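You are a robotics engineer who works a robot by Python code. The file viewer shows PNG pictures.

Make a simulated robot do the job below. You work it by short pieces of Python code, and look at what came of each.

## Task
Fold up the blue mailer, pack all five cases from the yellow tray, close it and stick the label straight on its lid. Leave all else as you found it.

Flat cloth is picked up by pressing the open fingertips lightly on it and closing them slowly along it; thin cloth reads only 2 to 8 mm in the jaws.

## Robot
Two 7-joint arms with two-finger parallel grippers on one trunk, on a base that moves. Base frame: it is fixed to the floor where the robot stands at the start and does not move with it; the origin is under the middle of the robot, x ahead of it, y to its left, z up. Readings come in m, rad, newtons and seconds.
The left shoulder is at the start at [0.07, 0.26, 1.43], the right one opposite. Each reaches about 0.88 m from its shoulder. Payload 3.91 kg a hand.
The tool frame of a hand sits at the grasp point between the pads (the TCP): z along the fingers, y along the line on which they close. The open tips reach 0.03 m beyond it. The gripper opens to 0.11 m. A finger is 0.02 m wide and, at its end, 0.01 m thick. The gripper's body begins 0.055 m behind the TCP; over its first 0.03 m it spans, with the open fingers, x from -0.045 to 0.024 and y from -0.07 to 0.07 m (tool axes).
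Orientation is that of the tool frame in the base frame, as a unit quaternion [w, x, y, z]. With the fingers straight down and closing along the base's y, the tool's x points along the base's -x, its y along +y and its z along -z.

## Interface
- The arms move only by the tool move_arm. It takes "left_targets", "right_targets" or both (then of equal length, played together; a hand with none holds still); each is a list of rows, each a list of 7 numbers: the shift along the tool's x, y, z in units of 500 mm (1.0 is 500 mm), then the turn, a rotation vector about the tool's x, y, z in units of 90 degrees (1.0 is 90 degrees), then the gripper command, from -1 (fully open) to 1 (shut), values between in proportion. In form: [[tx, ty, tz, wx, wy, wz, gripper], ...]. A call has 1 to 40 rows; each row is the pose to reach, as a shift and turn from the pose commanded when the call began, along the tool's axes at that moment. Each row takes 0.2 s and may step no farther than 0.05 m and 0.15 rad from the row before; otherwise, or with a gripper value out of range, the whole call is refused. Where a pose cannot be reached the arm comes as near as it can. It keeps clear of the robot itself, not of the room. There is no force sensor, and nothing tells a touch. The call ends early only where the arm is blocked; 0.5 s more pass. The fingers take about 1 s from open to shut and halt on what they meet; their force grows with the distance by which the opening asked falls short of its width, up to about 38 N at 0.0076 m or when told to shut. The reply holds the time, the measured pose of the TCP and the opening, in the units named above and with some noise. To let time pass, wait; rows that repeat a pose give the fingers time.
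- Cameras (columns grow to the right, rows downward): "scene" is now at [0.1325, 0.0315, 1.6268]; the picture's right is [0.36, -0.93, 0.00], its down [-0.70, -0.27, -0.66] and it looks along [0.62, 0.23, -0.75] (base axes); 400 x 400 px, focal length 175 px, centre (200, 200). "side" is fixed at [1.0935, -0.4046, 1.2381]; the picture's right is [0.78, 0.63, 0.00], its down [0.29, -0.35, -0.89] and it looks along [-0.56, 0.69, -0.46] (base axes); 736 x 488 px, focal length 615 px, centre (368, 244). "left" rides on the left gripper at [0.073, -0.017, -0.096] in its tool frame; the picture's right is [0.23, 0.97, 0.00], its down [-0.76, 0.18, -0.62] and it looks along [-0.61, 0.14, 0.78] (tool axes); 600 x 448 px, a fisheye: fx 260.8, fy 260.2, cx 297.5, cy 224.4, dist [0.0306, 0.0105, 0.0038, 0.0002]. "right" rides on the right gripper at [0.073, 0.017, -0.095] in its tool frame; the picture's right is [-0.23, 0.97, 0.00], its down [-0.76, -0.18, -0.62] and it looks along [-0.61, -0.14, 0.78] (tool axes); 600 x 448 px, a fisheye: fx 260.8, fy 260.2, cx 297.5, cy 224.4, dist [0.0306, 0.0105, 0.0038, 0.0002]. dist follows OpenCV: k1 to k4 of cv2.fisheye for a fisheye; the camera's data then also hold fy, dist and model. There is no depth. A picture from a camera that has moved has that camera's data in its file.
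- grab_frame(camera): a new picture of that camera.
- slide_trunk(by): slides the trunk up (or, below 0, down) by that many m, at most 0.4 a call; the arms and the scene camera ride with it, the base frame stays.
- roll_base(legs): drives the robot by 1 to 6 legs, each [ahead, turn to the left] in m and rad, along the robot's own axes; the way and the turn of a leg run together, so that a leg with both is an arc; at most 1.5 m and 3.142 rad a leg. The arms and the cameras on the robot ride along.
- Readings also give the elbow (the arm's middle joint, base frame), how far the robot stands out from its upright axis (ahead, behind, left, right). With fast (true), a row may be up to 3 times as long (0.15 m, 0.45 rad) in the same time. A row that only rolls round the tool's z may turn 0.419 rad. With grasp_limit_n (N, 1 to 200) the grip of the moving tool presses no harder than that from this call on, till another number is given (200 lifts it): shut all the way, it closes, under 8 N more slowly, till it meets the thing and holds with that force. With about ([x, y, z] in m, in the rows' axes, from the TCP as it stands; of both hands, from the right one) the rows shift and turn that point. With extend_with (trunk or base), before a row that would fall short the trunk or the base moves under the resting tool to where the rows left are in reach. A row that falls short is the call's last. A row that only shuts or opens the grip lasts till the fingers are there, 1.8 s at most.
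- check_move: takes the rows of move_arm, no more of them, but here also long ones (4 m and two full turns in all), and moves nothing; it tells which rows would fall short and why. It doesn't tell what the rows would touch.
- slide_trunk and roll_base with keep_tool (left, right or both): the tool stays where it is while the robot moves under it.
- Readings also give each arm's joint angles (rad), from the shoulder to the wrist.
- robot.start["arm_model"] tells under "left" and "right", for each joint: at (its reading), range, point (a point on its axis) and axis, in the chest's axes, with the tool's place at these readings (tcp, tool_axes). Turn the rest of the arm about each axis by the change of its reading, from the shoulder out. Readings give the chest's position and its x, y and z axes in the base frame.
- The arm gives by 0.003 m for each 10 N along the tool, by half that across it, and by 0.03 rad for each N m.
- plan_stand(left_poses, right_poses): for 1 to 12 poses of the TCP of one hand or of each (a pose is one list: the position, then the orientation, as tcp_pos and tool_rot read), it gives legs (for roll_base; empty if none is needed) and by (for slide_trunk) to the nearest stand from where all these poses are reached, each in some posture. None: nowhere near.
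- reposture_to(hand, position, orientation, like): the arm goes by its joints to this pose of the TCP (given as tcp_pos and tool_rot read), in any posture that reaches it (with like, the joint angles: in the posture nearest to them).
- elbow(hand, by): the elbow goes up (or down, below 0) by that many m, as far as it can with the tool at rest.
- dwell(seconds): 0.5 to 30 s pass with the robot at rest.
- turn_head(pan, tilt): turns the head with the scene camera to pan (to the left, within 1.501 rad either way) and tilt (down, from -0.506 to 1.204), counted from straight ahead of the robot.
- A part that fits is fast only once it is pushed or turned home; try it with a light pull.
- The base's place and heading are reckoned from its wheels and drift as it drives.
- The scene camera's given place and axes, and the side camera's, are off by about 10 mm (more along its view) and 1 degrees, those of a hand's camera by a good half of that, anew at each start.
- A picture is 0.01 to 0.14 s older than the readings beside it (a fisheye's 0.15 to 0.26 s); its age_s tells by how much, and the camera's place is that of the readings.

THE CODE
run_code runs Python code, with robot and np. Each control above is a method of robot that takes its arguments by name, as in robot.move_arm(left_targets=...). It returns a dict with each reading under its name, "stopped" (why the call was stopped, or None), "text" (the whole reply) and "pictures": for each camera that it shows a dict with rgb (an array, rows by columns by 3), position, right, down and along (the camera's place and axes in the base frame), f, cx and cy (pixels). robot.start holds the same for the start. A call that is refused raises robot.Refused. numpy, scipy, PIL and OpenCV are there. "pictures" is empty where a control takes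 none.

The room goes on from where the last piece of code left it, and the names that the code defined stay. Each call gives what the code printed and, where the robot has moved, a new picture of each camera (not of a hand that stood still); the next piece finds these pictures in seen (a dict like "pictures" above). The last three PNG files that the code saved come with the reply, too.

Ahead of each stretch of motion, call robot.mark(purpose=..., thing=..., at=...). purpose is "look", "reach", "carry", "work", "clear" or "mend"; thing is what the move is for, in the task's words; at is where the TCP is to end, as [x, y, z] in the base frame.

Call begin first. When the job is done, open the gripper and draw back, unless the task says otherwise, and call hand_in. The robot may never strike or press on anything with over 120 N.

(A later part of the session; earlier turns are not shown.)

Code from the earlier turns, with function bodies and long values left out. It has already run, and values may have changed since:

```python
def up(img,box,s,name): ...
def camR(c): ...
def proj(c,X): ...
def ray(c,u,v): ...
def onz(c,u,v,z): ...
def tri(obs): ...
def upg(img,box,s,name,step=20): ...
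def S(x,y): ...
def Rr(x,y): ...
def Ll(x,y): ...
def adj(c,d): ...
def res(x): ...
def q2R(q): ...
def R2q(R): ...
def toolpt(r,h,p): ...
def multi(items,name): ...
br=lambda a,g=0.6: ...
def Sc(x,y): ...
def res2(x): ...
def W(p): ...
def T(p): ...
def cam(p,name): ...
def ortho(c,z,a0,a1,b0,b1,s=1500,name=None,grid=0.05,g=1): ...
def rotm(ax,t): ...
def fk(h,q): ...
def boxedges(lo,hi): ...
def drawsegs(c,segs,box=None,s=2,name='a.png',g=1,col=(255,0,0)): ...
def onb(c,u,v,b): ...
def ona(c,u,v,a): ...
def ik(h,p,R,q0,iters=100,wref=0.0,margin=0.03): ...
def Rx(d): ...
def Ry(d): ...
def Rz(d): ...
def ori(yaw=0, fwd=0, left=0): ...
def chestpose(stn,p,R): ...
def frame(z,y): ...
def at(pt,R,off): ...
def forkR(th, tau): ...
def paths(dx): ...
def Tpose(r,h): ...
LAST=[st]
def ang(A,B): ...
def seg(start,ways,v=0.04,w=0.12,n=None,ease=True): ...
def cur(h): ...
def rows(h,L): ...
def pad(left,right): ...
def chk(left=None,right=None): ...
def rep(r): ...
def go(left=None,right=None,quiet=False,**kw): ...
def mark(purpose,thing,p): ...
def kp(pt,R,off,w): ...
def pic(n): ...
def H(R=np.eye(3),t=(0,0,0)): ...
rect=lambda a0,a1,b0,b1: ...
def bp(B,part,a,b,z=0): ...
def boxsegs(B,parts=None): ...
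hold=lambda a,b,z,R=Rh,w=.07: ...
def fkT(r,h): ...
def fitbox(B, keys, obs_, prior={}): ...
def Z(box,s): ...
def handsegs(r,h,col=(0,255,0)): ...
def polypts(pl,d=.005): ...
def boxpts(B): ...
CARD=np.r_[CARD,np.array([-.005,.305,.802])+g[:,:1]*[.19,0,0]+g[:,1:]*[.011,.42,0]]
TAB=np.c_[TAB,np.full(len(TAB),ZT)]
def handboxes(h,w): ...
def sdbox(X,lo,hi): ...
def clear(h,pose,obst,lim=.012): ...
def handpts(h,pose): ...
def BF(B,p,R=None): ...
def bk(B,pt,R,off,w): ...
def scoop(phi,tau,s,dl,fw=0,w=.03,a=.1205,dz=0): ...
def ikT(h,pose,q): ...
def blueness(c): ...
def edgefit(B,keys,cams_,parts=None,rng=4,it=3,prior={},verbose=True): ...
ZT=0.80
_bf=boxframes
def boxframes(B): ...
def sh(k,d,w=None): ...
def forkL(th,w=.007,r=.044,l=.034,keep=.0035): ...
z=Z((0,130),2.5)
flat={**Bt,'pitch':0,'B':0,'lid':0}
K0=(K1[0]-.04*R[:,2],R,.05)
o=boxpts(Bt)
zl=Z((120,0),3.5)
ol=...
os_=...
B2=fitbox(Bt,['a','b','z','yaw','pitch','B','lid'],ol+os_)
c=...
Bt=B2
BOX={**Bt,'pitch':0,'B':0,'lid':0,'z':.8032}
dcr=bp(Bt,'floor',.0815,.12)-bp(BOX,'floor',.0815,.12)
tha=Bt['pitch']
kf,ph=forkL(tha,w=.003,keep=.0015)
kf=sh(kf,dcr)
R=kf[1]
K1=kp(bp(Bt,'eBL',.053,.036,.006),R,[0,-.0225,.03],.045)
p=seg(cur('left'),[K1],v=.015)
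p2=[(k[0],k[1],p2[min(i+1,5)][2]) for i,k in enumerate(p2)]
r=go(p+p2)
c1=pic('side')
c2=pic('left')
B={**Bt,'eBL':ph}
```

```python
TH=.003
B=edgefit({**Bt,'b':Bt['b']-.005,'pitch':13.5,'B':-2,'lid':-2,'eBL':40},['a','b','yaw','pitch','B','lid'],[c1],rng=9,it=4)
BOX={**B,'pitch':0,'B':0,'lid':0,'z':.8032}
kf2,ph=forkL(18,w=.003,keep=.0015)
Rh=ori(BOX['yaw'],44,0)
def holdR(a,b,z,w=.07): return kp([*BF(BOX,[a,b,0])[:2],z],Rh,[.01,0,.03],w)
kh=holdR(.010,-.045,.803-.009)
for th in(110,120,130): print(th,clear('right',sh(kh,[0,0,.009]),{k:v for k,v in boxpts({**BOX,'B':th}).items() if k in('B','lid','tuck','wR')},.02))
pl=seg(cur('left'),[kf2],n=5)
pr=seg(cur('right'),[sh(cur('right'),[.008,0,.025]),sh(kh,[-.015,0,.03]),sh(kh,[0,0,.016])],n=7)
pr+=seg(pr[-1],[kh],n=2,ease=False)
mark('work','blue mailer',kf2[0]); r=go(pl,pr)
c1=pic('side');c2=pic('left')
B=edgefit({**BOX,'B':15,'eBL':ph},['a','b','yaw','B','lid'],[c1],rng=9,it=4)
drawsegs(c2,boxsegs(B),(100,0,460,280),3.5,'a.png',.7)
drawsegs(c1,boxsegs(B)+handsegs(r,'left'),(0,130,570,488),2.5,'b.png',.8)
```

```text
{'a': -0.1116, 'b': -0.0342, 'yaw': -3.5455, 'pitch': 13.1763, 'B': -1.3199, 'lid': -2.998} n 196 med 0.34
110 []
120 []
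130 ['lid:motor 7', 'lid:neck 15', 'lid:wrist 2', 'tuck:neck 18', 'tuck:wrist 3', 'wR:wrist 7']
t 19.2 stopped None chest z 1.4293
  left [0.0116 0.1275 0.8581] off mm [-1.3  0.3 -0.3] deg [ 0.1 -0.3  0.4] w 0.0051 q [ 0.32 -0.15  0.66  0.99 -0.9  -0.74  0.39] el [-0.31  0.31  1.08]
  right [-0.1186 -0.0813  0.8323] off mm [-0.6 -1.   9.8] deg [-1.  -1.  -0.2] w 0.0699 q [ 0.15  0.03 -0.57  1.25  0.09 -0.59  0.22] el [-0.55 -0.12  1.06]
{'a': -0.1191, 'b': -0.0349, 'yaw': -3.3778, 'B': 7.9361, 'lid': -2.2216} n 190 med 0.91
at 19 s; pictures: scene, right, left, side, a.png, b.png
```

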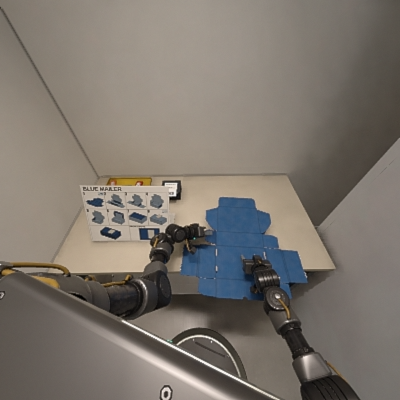

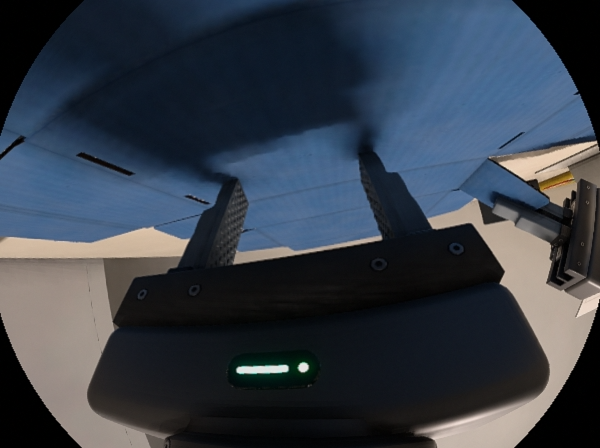

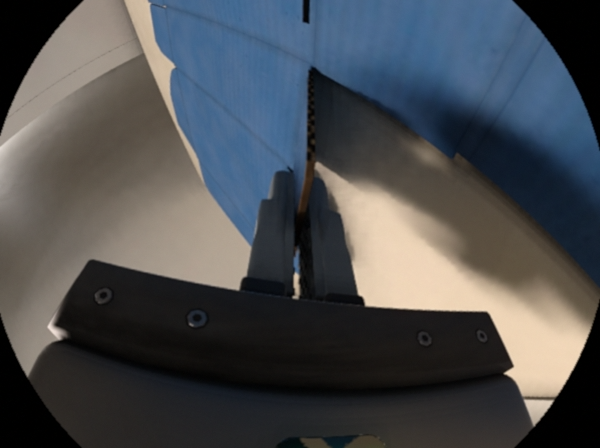

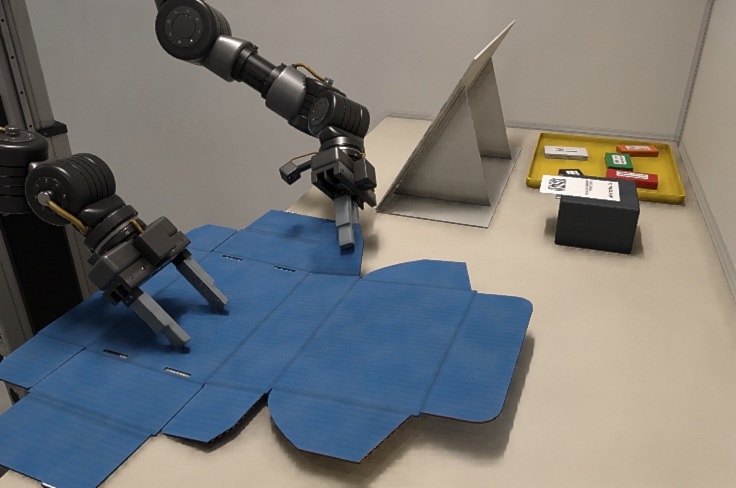

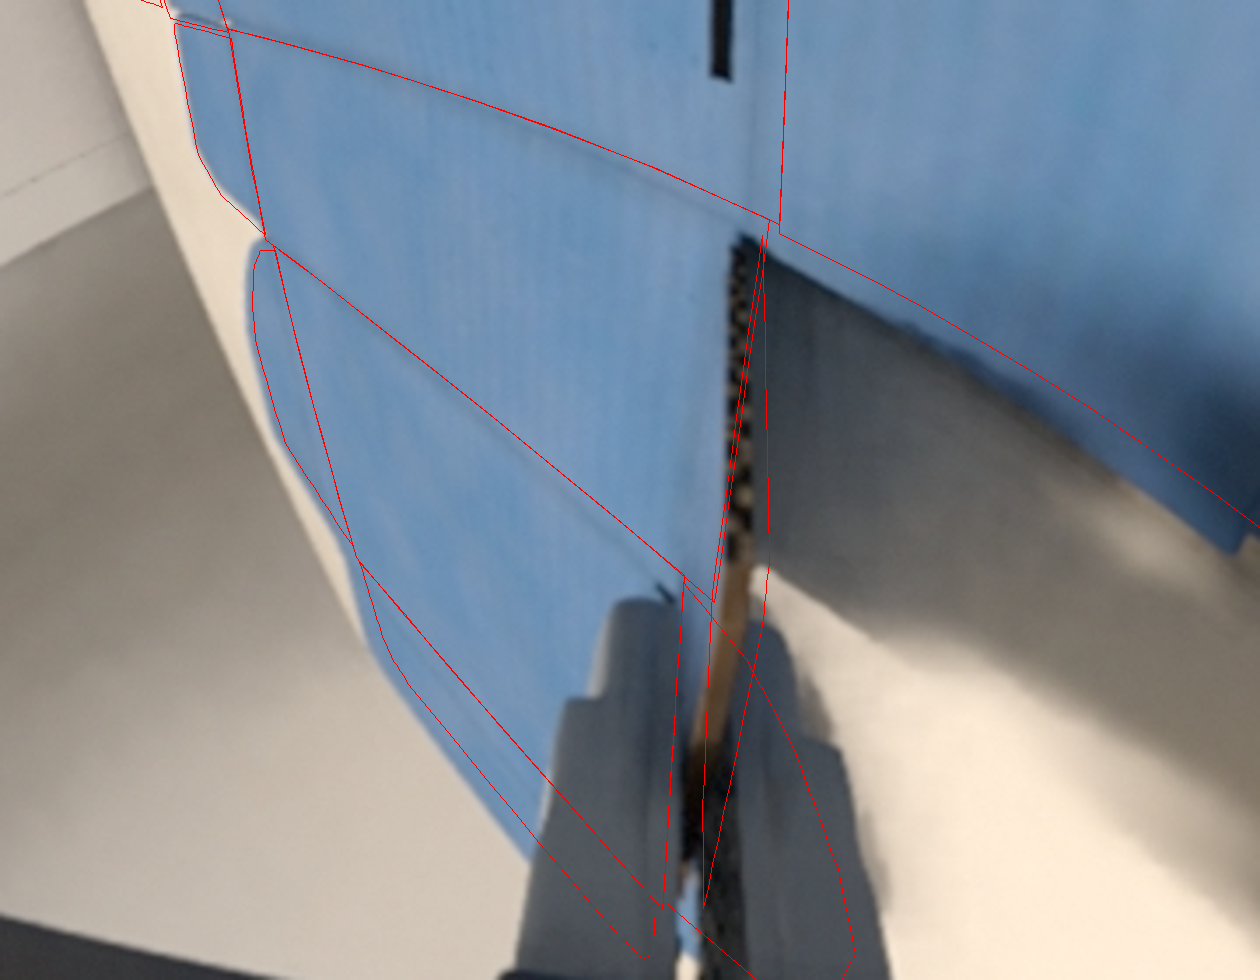

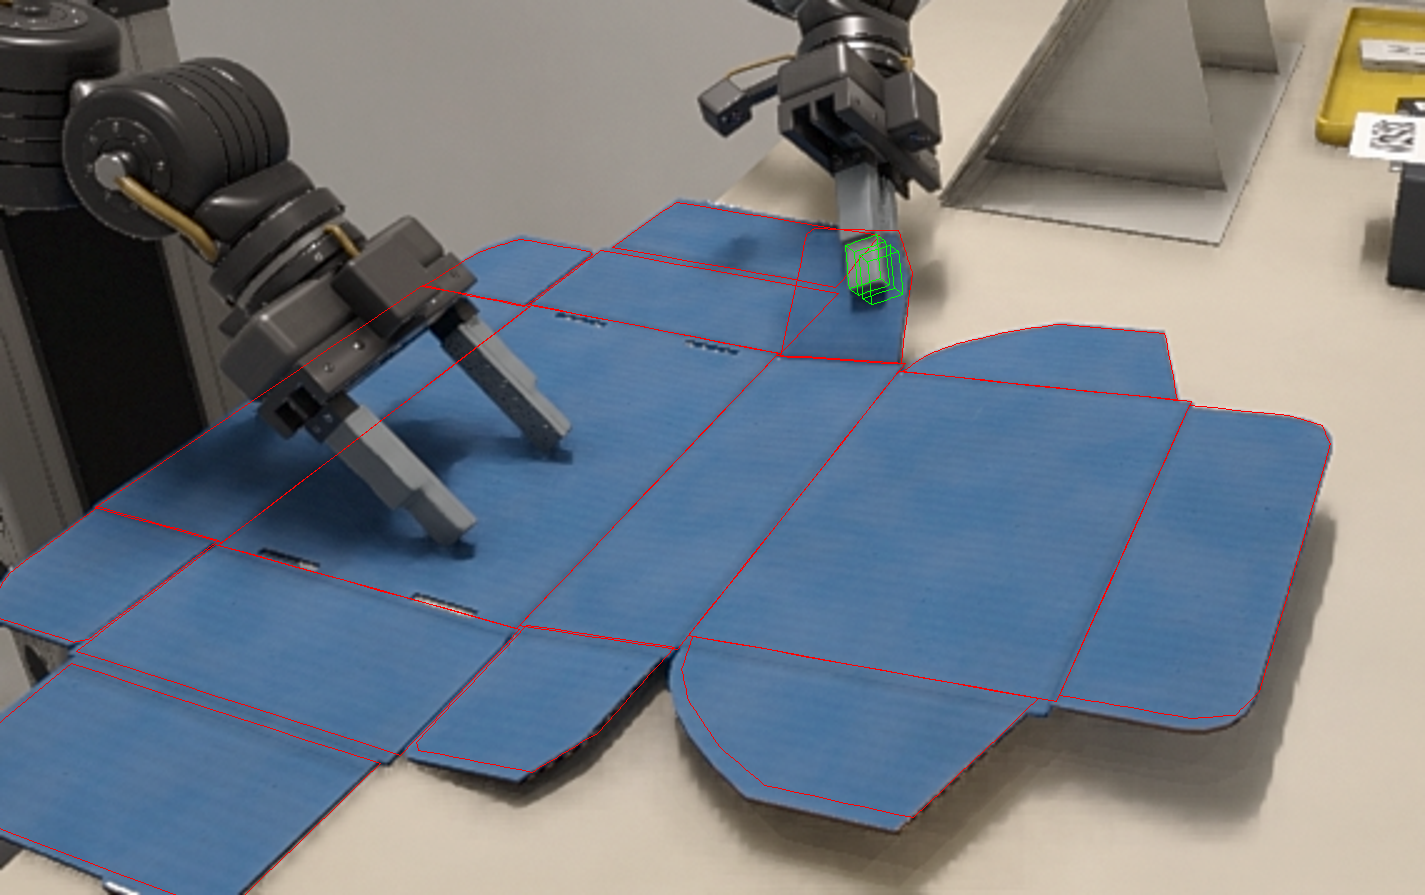

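```python
def boxframes(B):
    f=_bf(B)
    if B.get('roll',0):
        e=np.array([B['a'],B['b']-.125,ZT]);Q=Rx(B['roll']);M=H(Q,e-Q@e);f={k:M@v for k,v in f.items()}
    if B.get('pitch',0):
        e=np.array([-.1525,0,ZT]);Q=Ry(-B['pitch']);M=H(Q,e-Q@e);f={k:M@v for k,v in f.items()}
    return f
c3=pic('right');zl=Z((100,0),3.5)
ob=[(c1,'eBR',.06,-.0775,*z(521,778)),(c1,'wR',.128,-.069,*z(900,826)),(c1,'wR',.07,-.069,*z(748,795)),(c1,'wL',.128,.069,*z(1165,333)),(c1,'iL',-.075,.076,*z(678,202)),(c1,'lid',.158,.114,*z(1194,406)),(c1,'lid',.158,-.114,*z(1049,712)),
(c1,'floor',-.027,-.119,*z(319,567)),(c1,'floor',.0595,-.119,*z(477,612)),(c1,'floor',-.06,.1195,*z(556,314)),(c1,'floor',.0595,.1195,*z(739,352)),
(c2,'eBL',.0015,0,*zl(738,240)),(c2,'sL',.083,.0785,*zl(1238,555)),(c2,'floor',.0595,.1195,*zl(722,80)),(c2,'wL',0,0,*zl(660,583))]
B=fitbox({**B,'roll':0.1,'pitch':.1},['a','b','yaw','roll','pitch','B','lid'],ob)
B=edgefit(B,['a','b','yaw','roll','pitch','B','lid'],[c1,c2],rng=4)
drawsegs(c3,boxsegs(B),(0,0,600,300),2.3,'a.png',.7)
drawsegs(c1,boxsegs(B),(0,130,570,488),2.5,'b.png',.8)
drawsegs(c2,boxsegs(B),(100,0,460,280),3.5,'c.png',.7)
```

```text
{'a': -0.1189, 'b': -0.0366, 'yaw': -4.1332, 'roll': 0.49, 'pitch': 0.192, 'B': 8.5193, 'lid': -3.4158} res [-0.1 -0.7  0.6  0.9  1.7 -1.   1.   0.3  1.  -1.2 -0.6 -0.6 -0.4 -0.2 -0.1 -1.1 -0.  -0.9  1.  -0.1 -0.  -0.6 -0.1 -1.1 -1.8 -0.3  1.4 -0.2 -0.2
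 -1.2]
{'a': -0.1192, 'b': -0.0388, 'yaw': -4.4127, 'roll': 0.68, 'pitch': -0.0735, 'B': 7.8336, 'lid': -0.2784} n 263 med 0.37
at 19 s; pictures: a.png, b.png, c.png
```

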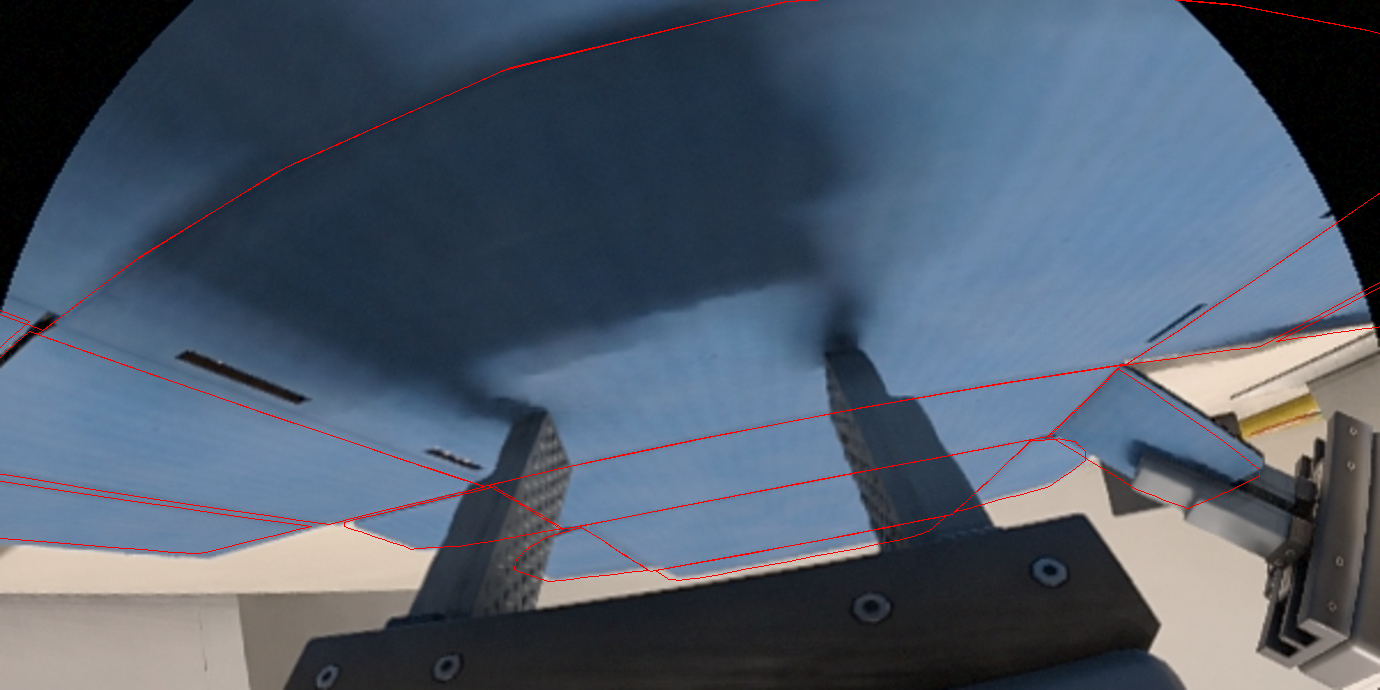

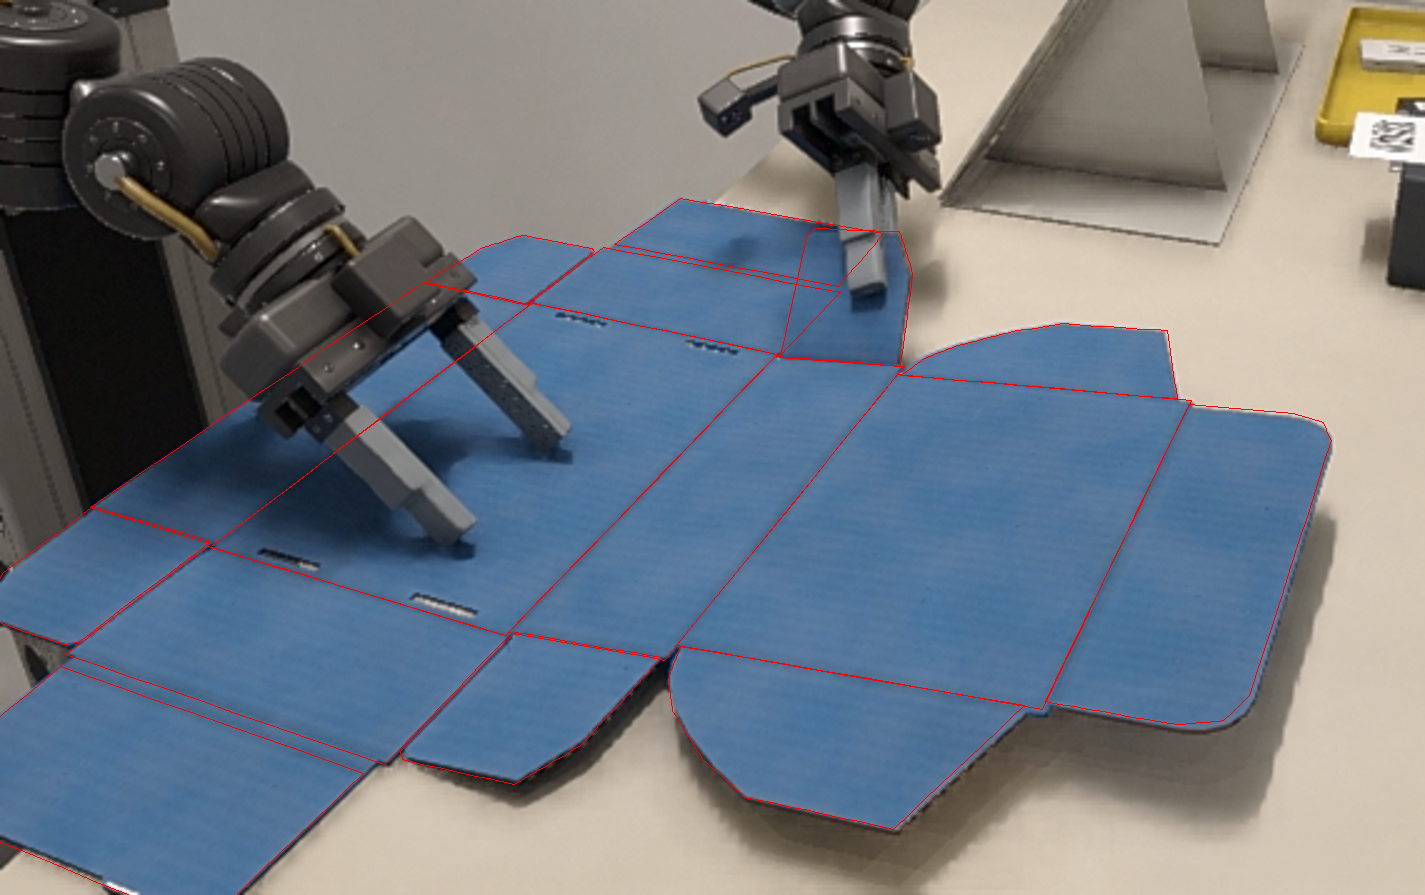

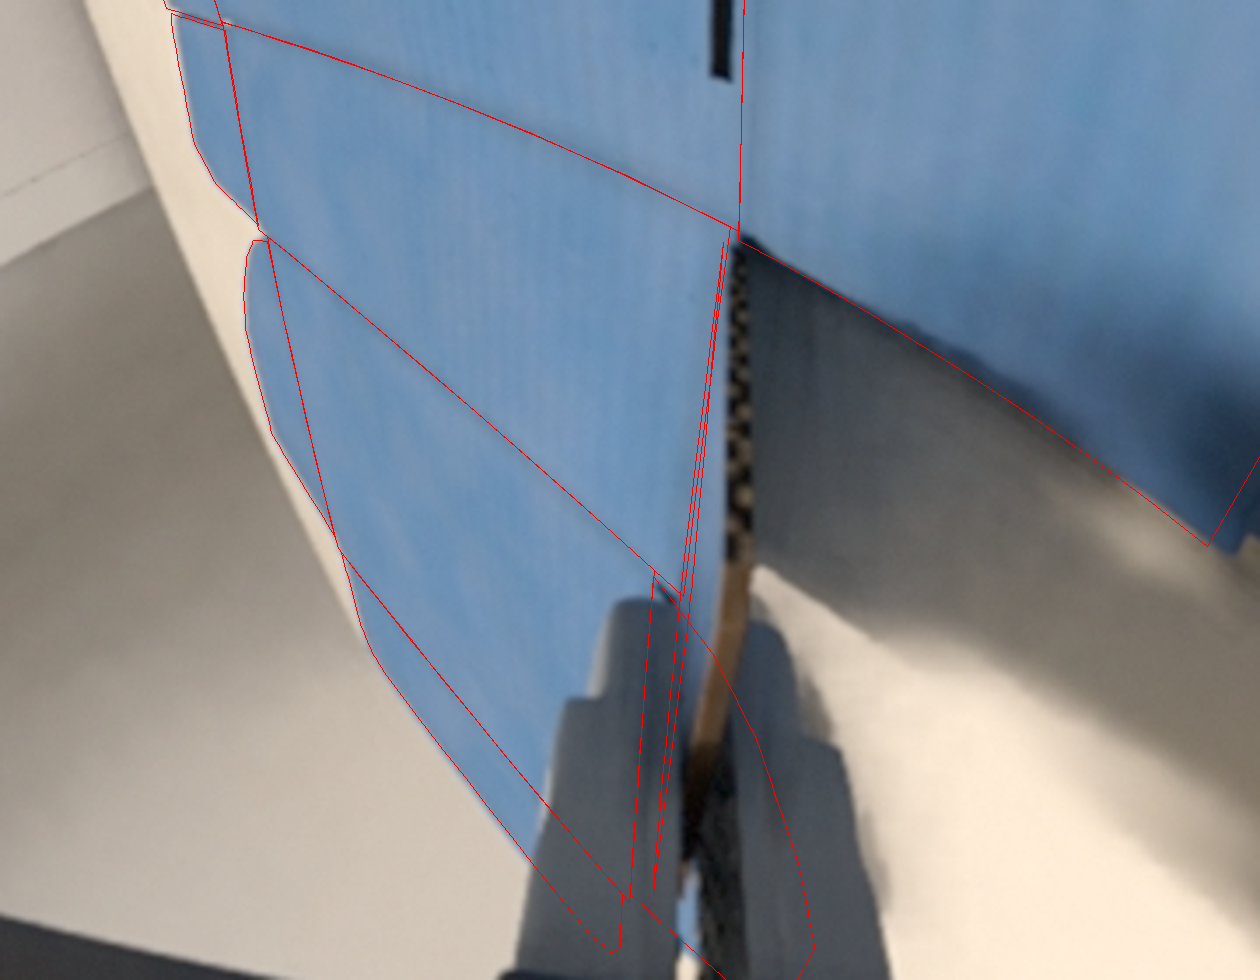

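```python
BOX={**B,'a':-.119,'b':-.0378,'yaw':-4.3,'roll':0,'pitch':0,'B':0,'lid':0,'eBL':0}
def forkL(th,lead=8,w=.003,r=.046,l=.034):
    to=th+lead
    za=np.interp(to,[0,70],[.42,.24]); zh=np.array([za,-.773*np.sqrt(1-za**2),-.635*np.sqrt(1-za**2)])
    nb=Ry(-to)@[0,0,1.]
    zz=zh; ph=np.arctan((zh@nb)/zh[1])
    if ph<0: zz=zh-nb*(zh@nb); ph=0
    n=Ry(-to)@np.array([0,-np.sin(ph),np.cos(ph)])
    R=frame(zz,-n); r=r+np.interp(th,[10,70],[.012,0])
    p=np.array([.0815,0,-.0015])+Ry(-th)@np.array([r,.1225+l*np.cos(ph),l*np.sin(ph)])
    return bk(BOX,p,R,[0,0,.03],w),np.degrees(ph)
print(cur('left')[0],forkL(10)[0][0],np.degrees(ang(cur('left')[1],forkL(10)[0][1])))
p=seg(cur('left'),[forkL(t)[0] for t in(25,40,55,70)],v=.012,w=.09);print(len(p))
mark('work','blue mailer',p[-1][0]); r=go(p)
c1=pic('side');c2=pic('left');c3=pic('right')
B={**BOX,'B':70,'eBL':forkL(70)[1]}
drawsegs(c1,boxsegs(B)+handsegs(r,'left'),(0,0,570,488),2.2,'b.png',.8)
drawsegs(c2,boxsegs(B),(60,0,520,300),3,'c.png',.7)
```

```text
[0.0129 0.1272 0.8584] [0.0167 0.1212 0.8524] 0.7545205294120324
12
t 22.5 stopped None chest z 1.4291
  left [-0.0286  0.1329  0.8698] off mm [1.4 1.3 1.3] deg [-0.6 -0.1  1.2] w 0.0082 q [ 0.25 -0.01  0.38  1.1  -1.1  -0.66 -0.08] el [-0.32  0.36  1.07]
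  right [-0.1176 -0.0826  0.8312] off mm [ 0.4 -2.3  8.7] deg [-1.4 -1.2 -0.4] w 0.0703 q [ 0.15  0.03 -0.58  1.25  0.1  -0.59  0.21] el [-0.54 -0.12  1.06]
at 23 s; pictures: scene, left, side, b.png, c.png
```

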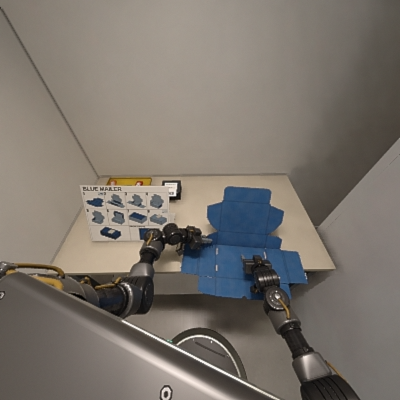

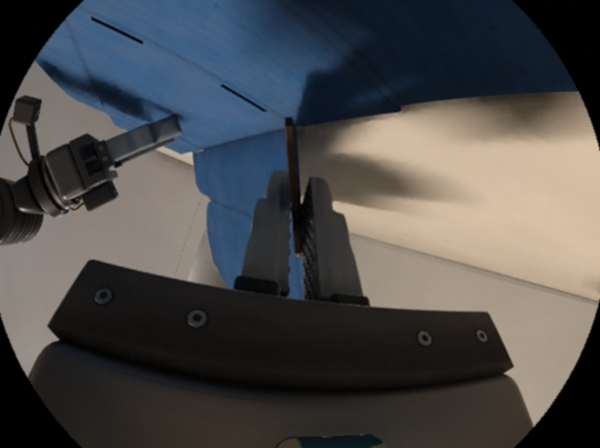

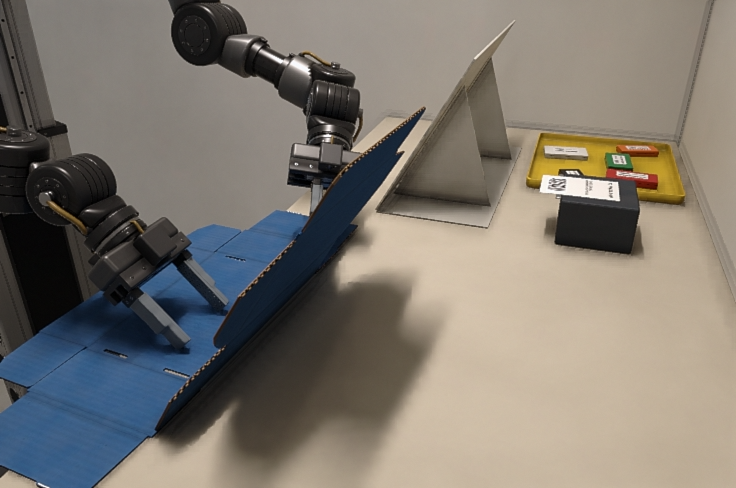

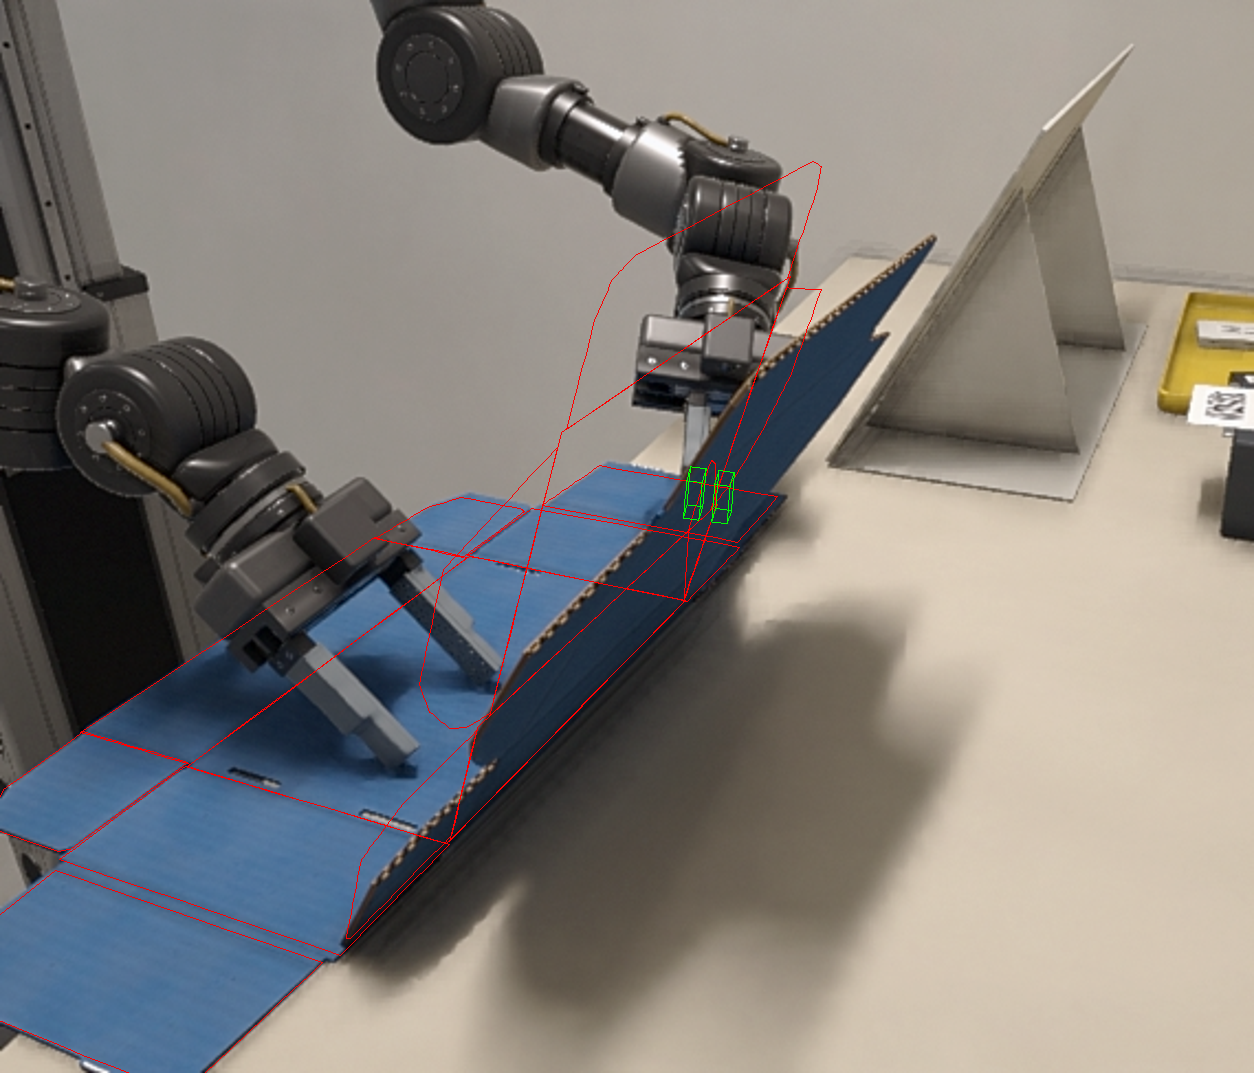

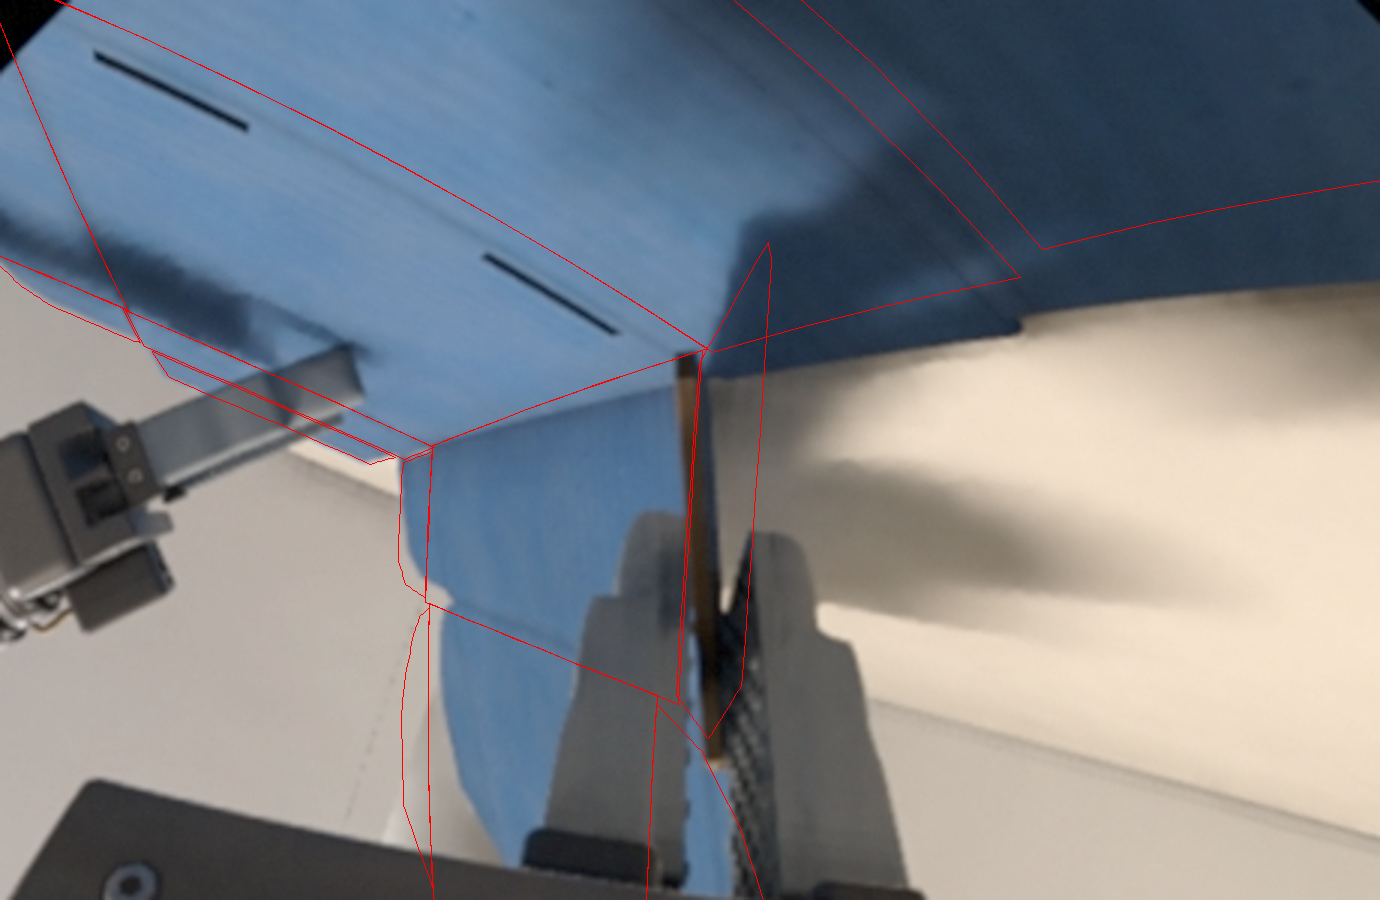

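```python
z=Z((0,0),2.2);zl=Z((60,0),3)
ob=[(c1,'floor',-.027,-.119,*z(279,784)),(c1,'floor',-.06,-.119,*z(229,770)),(c1,'floor',.026,-.119,*z(360,813)),(c1,'floor',-.06,.1195,*z(497,563)),(c1,'iL',-.075,.076,*z(607,461)),(c1,'sR',.083,-.0785,*z(336,961)),(c1,'eBR',.005,-.076,*z(343,940)),(c1,'wR',.128,-.069,*z(524,654)),(c1,'B',.0785,-.1235,*z(493,762)),
(c2,'floor',-.06,.1195,*zl(95,54)),(c2,'floor',-.027,.1195,*zl(249,129)),(c2,'floor',.026,.1195,*zl(484,256)),(c2,'floor',.0595,.1195,*zl(618,334)),(c2,'sL',.083,.0785,*zl(1021,333)),(c2,'B',.0785,-.1235,*zl(450,600)),(c2,'eBL',.005,.076,*zl(677,356))]
B=fitbox({**BOX,'B':52,'eBL':45,'roll':1,'pitch':.1},['a','b','yaw','roll','pitch','B','lid','eBL'],ob)
drawsegs(c1,boxsegs(B)+handsegs(r,'left'),(0,0,570,488),2.2,'b.png',.8)
drawsegs(c2,boxsegs(B),(60,0,520,300),3,'c.png',.7)
drawsegs(c3,boxsegs(B),(0,0,600,448),2.3,'a.png',.7)
pL,RL=Tpose(r,'left');M=boxframes(B)['eBL'];print('tip in ear frame',np.linalg.solve(M,np.r_[pL+.03*RL[:,2],1]),M[:3,:3].T@RL)
print(bp(B,'floor',.0815,.125))
```

```text
{'a': -0.1163, 'b': -0.0398, 'yaw': -5.5219, 'roll': 0.9102, 'pitch': -0.3597, 'B': 60.5049, 'lid': -3.6799, 'eBL': 36.7805} res [-0.8  0.5 -0.4 -0.4 -0.1 -0.6  0.  -0.4  0.9 -0.5 -1.2  1.1 -0.5  3.6  0.8 -1.   1.2 -4.5 -0.3  0.9 -0.4 -0.4  0.8 -1.2  0.8 -1.2 -0.5 -0.1 -0.2
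 -0.8  0.1  1.1]
tip in ear frame [ 0.0375  0.0438 -0.002   1.    ] [[-0.8876  0.2593 -0.3806]
 [ 0.3581 -0.1311 -0.9244]
 [-0.2896 -0.9569  0.0235]]
[-0.0231  0.0767  0.8062]
at 23 s; pictures: b.png, c.png, a.png
```

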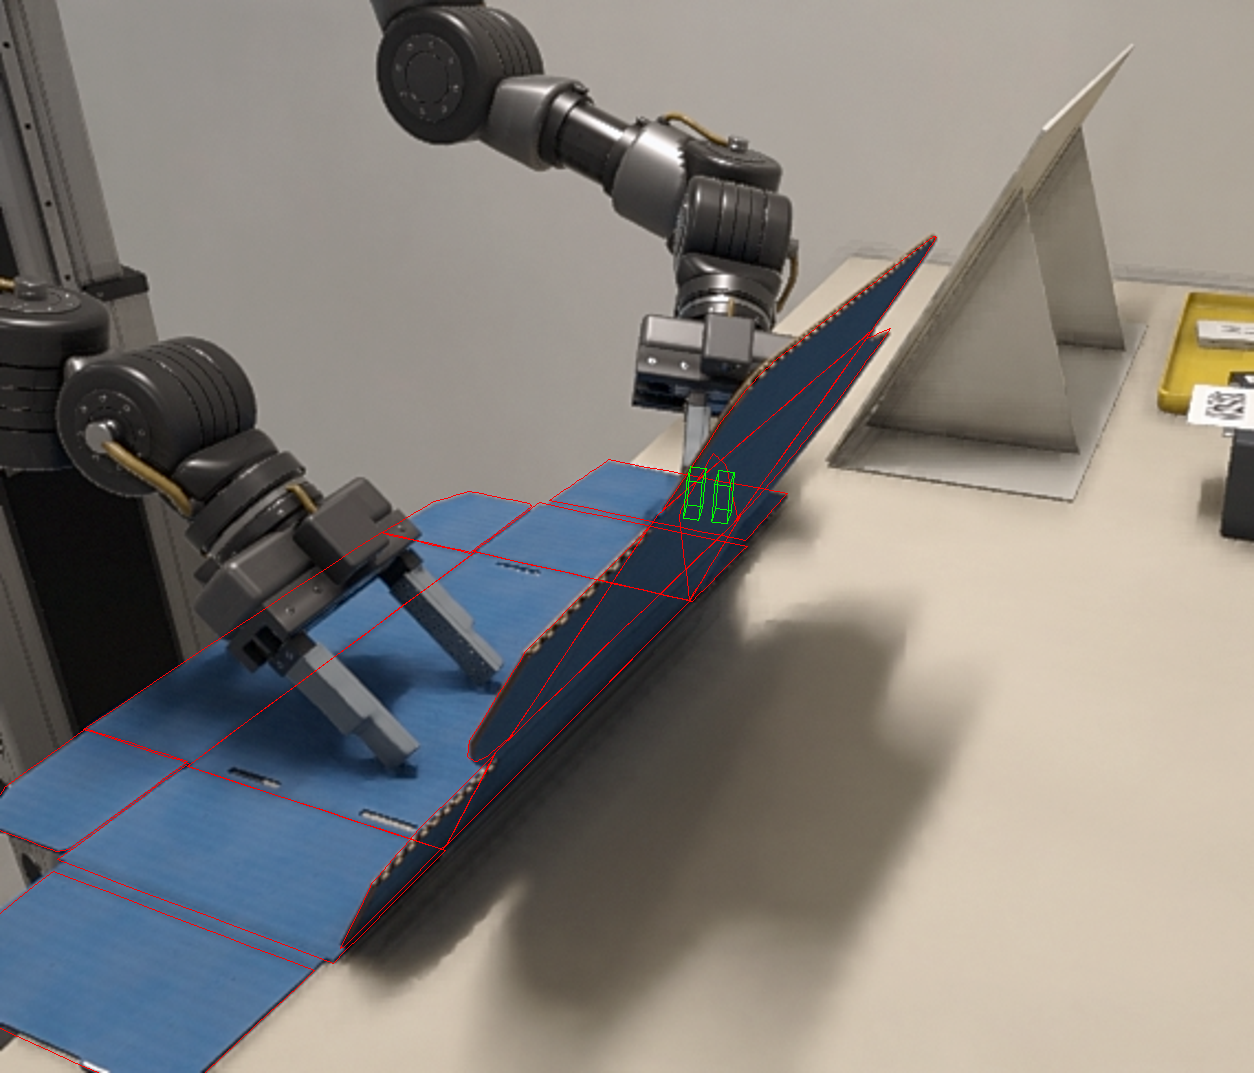

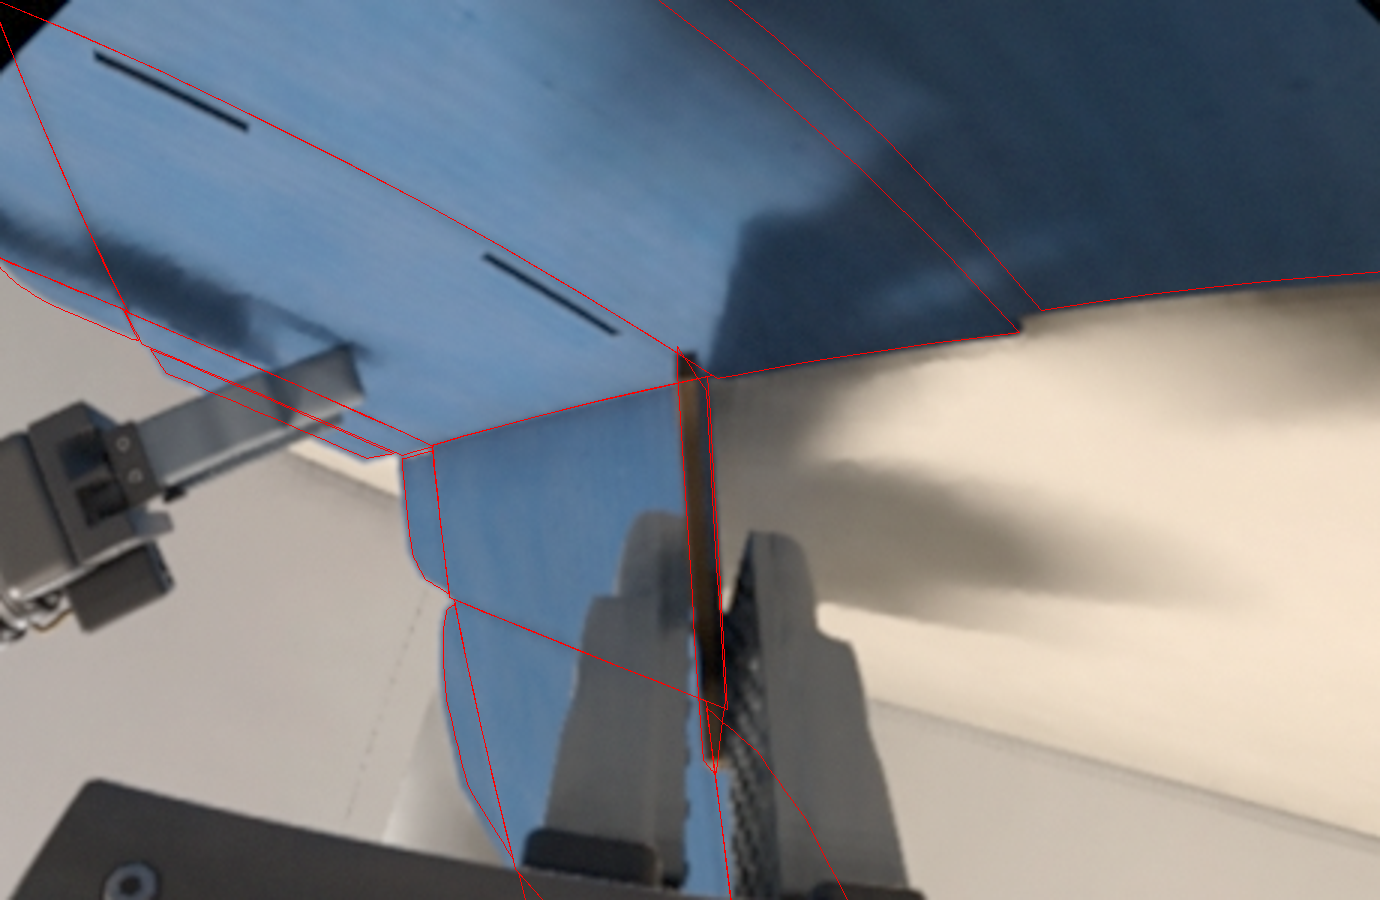

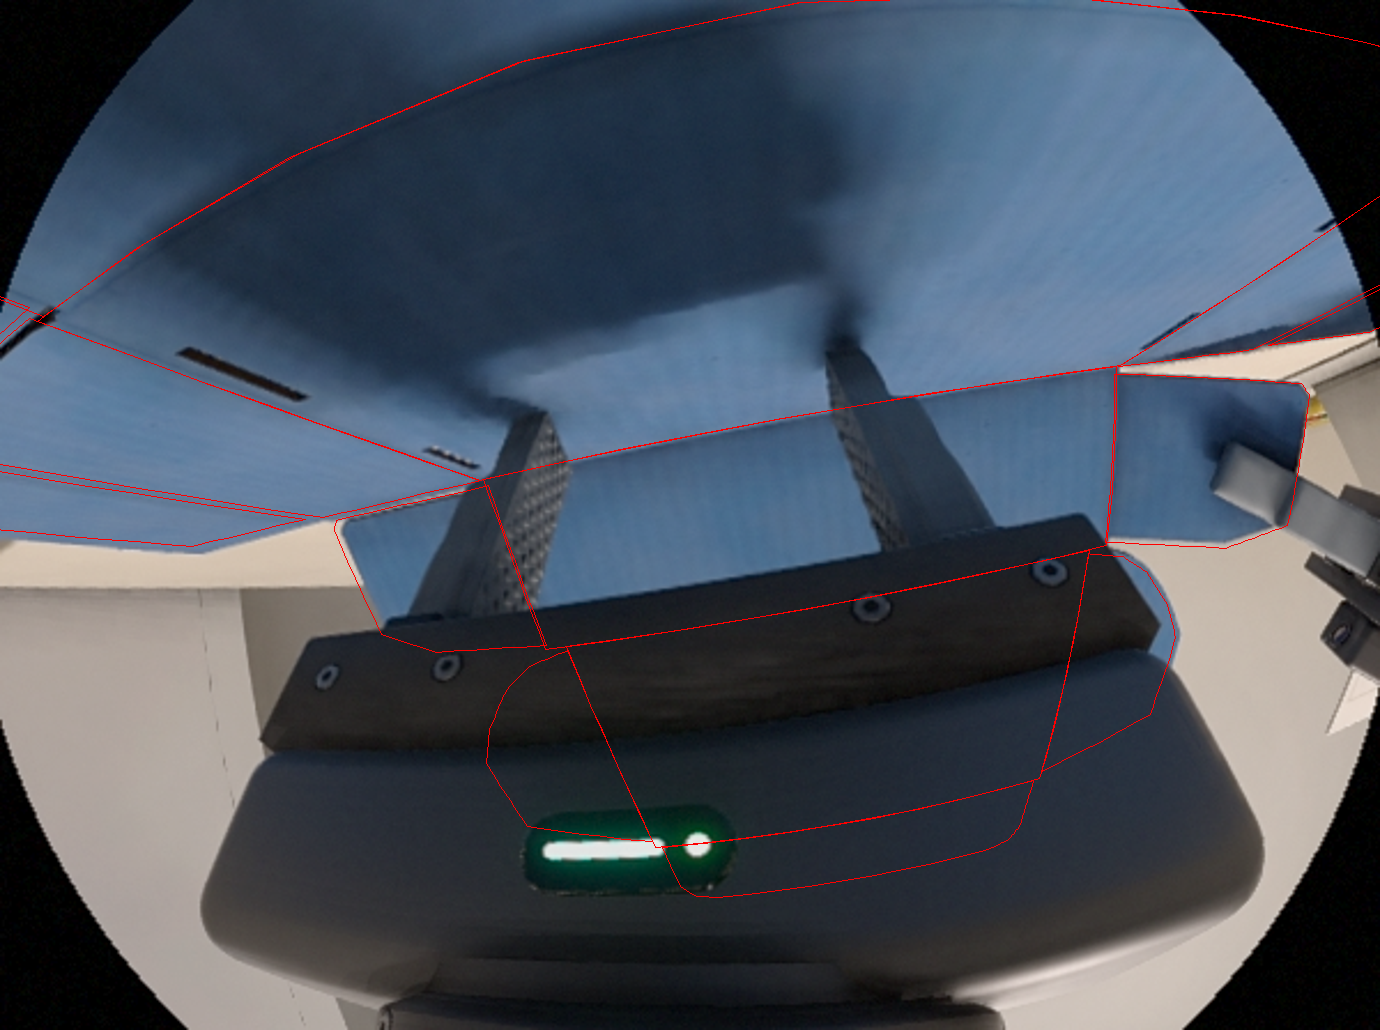

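```python
BOX={**BOX,'a':-.1167,'b':-.0395,'yaw':-5.5}
def forkL(th,lead=9,w=0.,r=.040,l=.041):
    za=.22; zh=np.array([za,-.76*np.sqrt(1-za**2),-.65*np.sqrt(1-za**2)])
    nb=Ry(-th)@[0,0,1.]
    zz=zh; ph=np.arctan((zh@nb)/zh[1])
    if ph<0: zz=zh-nb*(zh@nb); ph=0
    n=Ry(-th)@np.array([0,-np.sin(ph),np.cos(ph)])
    R=frame(zz,-n)@Rz(lead)
    p=np.array([.0815,0,-.0015])+Ry(-th)@np.array([r,.1225+l*np.cos(ph),l*np.sin(ph)])
    return bk(BOX,p,R,[0,0,.03],w),np.degrees(ph)
for ld in(-17,0,17): print(ld,np.degrees(ang(cur('left')[1],forkL(60,ld)[0][1])))
print(cur('left')[0],forkL(65)[0][0])
ok=True
for th in(80,90,100,110):
    k,ph=forkL(th,r=.043);B={**BOX,'B':th,'eBL':ph};oo=boxpts(B);del oo['eBL']
    print(th,round(ph),'eartip %.3f'%(bp(B,'eBL',.005,.0775)[2]-BOX['z']),clear('left',k,{**oo,'tab':TAB},.02),clear('left',k,{'card':CARD},.04))
assert ang(cur('left')[1],forkL(60,17)[0][1])<.15
p=seg(cur('left'),[forkL(t,r=.043)[0] for t in(80,90,100,110)],v=.010,w=.08);p=[(k[0],k[1],0.) for k in p];print(len(p))
mark('work','blue mailer',p[-1][0]); r=go(p)
c1=pic('side');c2=pic('left');c3=pic('right')
B={**BOX,'B':110,'eBL':0}
drawsegs(c1,boxsegs(B)+handsegs(r,'left'),(0,0,570,488),2.2,'b.png',.8)
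drawsegs(c2,boxsegs(B),(60,0,520,300),3,'c.png',.7)
```

```text
-17 34.06518525762351
0 17.142888588315635
17 2.2896924394762195
[-0.0299  0.1316  0.8685] [-0.0278  0.1322  0.8662]
80 24 eartip 0.010 [] []
90 17 eartip 0.005 [] []
100 8 eartip 0.003 ['wL:motor 19'] []
110 0 eartip 0.005 ['wL:motor 18'] ['card:cam 38']
12
t 25.3 stopped None chest z 1.4309
  left [-0.0382  0.1449  0.8609] off mm [ 1.1  5.2 -0.1] deg [-0.4 -0.3  0.1] w 0.0023 q [ 0.23  0.14  0.12  1.1  -1.06 -0.48 -0.79] el [-0.3   0.4   1.08]
  right [-0.1183 -0.0831  0.8337] off mm [-0.3 -2.8 11.2] deg [-0.6 -1.2 -0.1] w 0.0703 q [ 0.15  0.04 -0.56  1.26  0.07 -0.59  0.23] el [-0.55 -0.12  1.06]
at 25 s; pictures: scene, left, side, b.png, c.png
```

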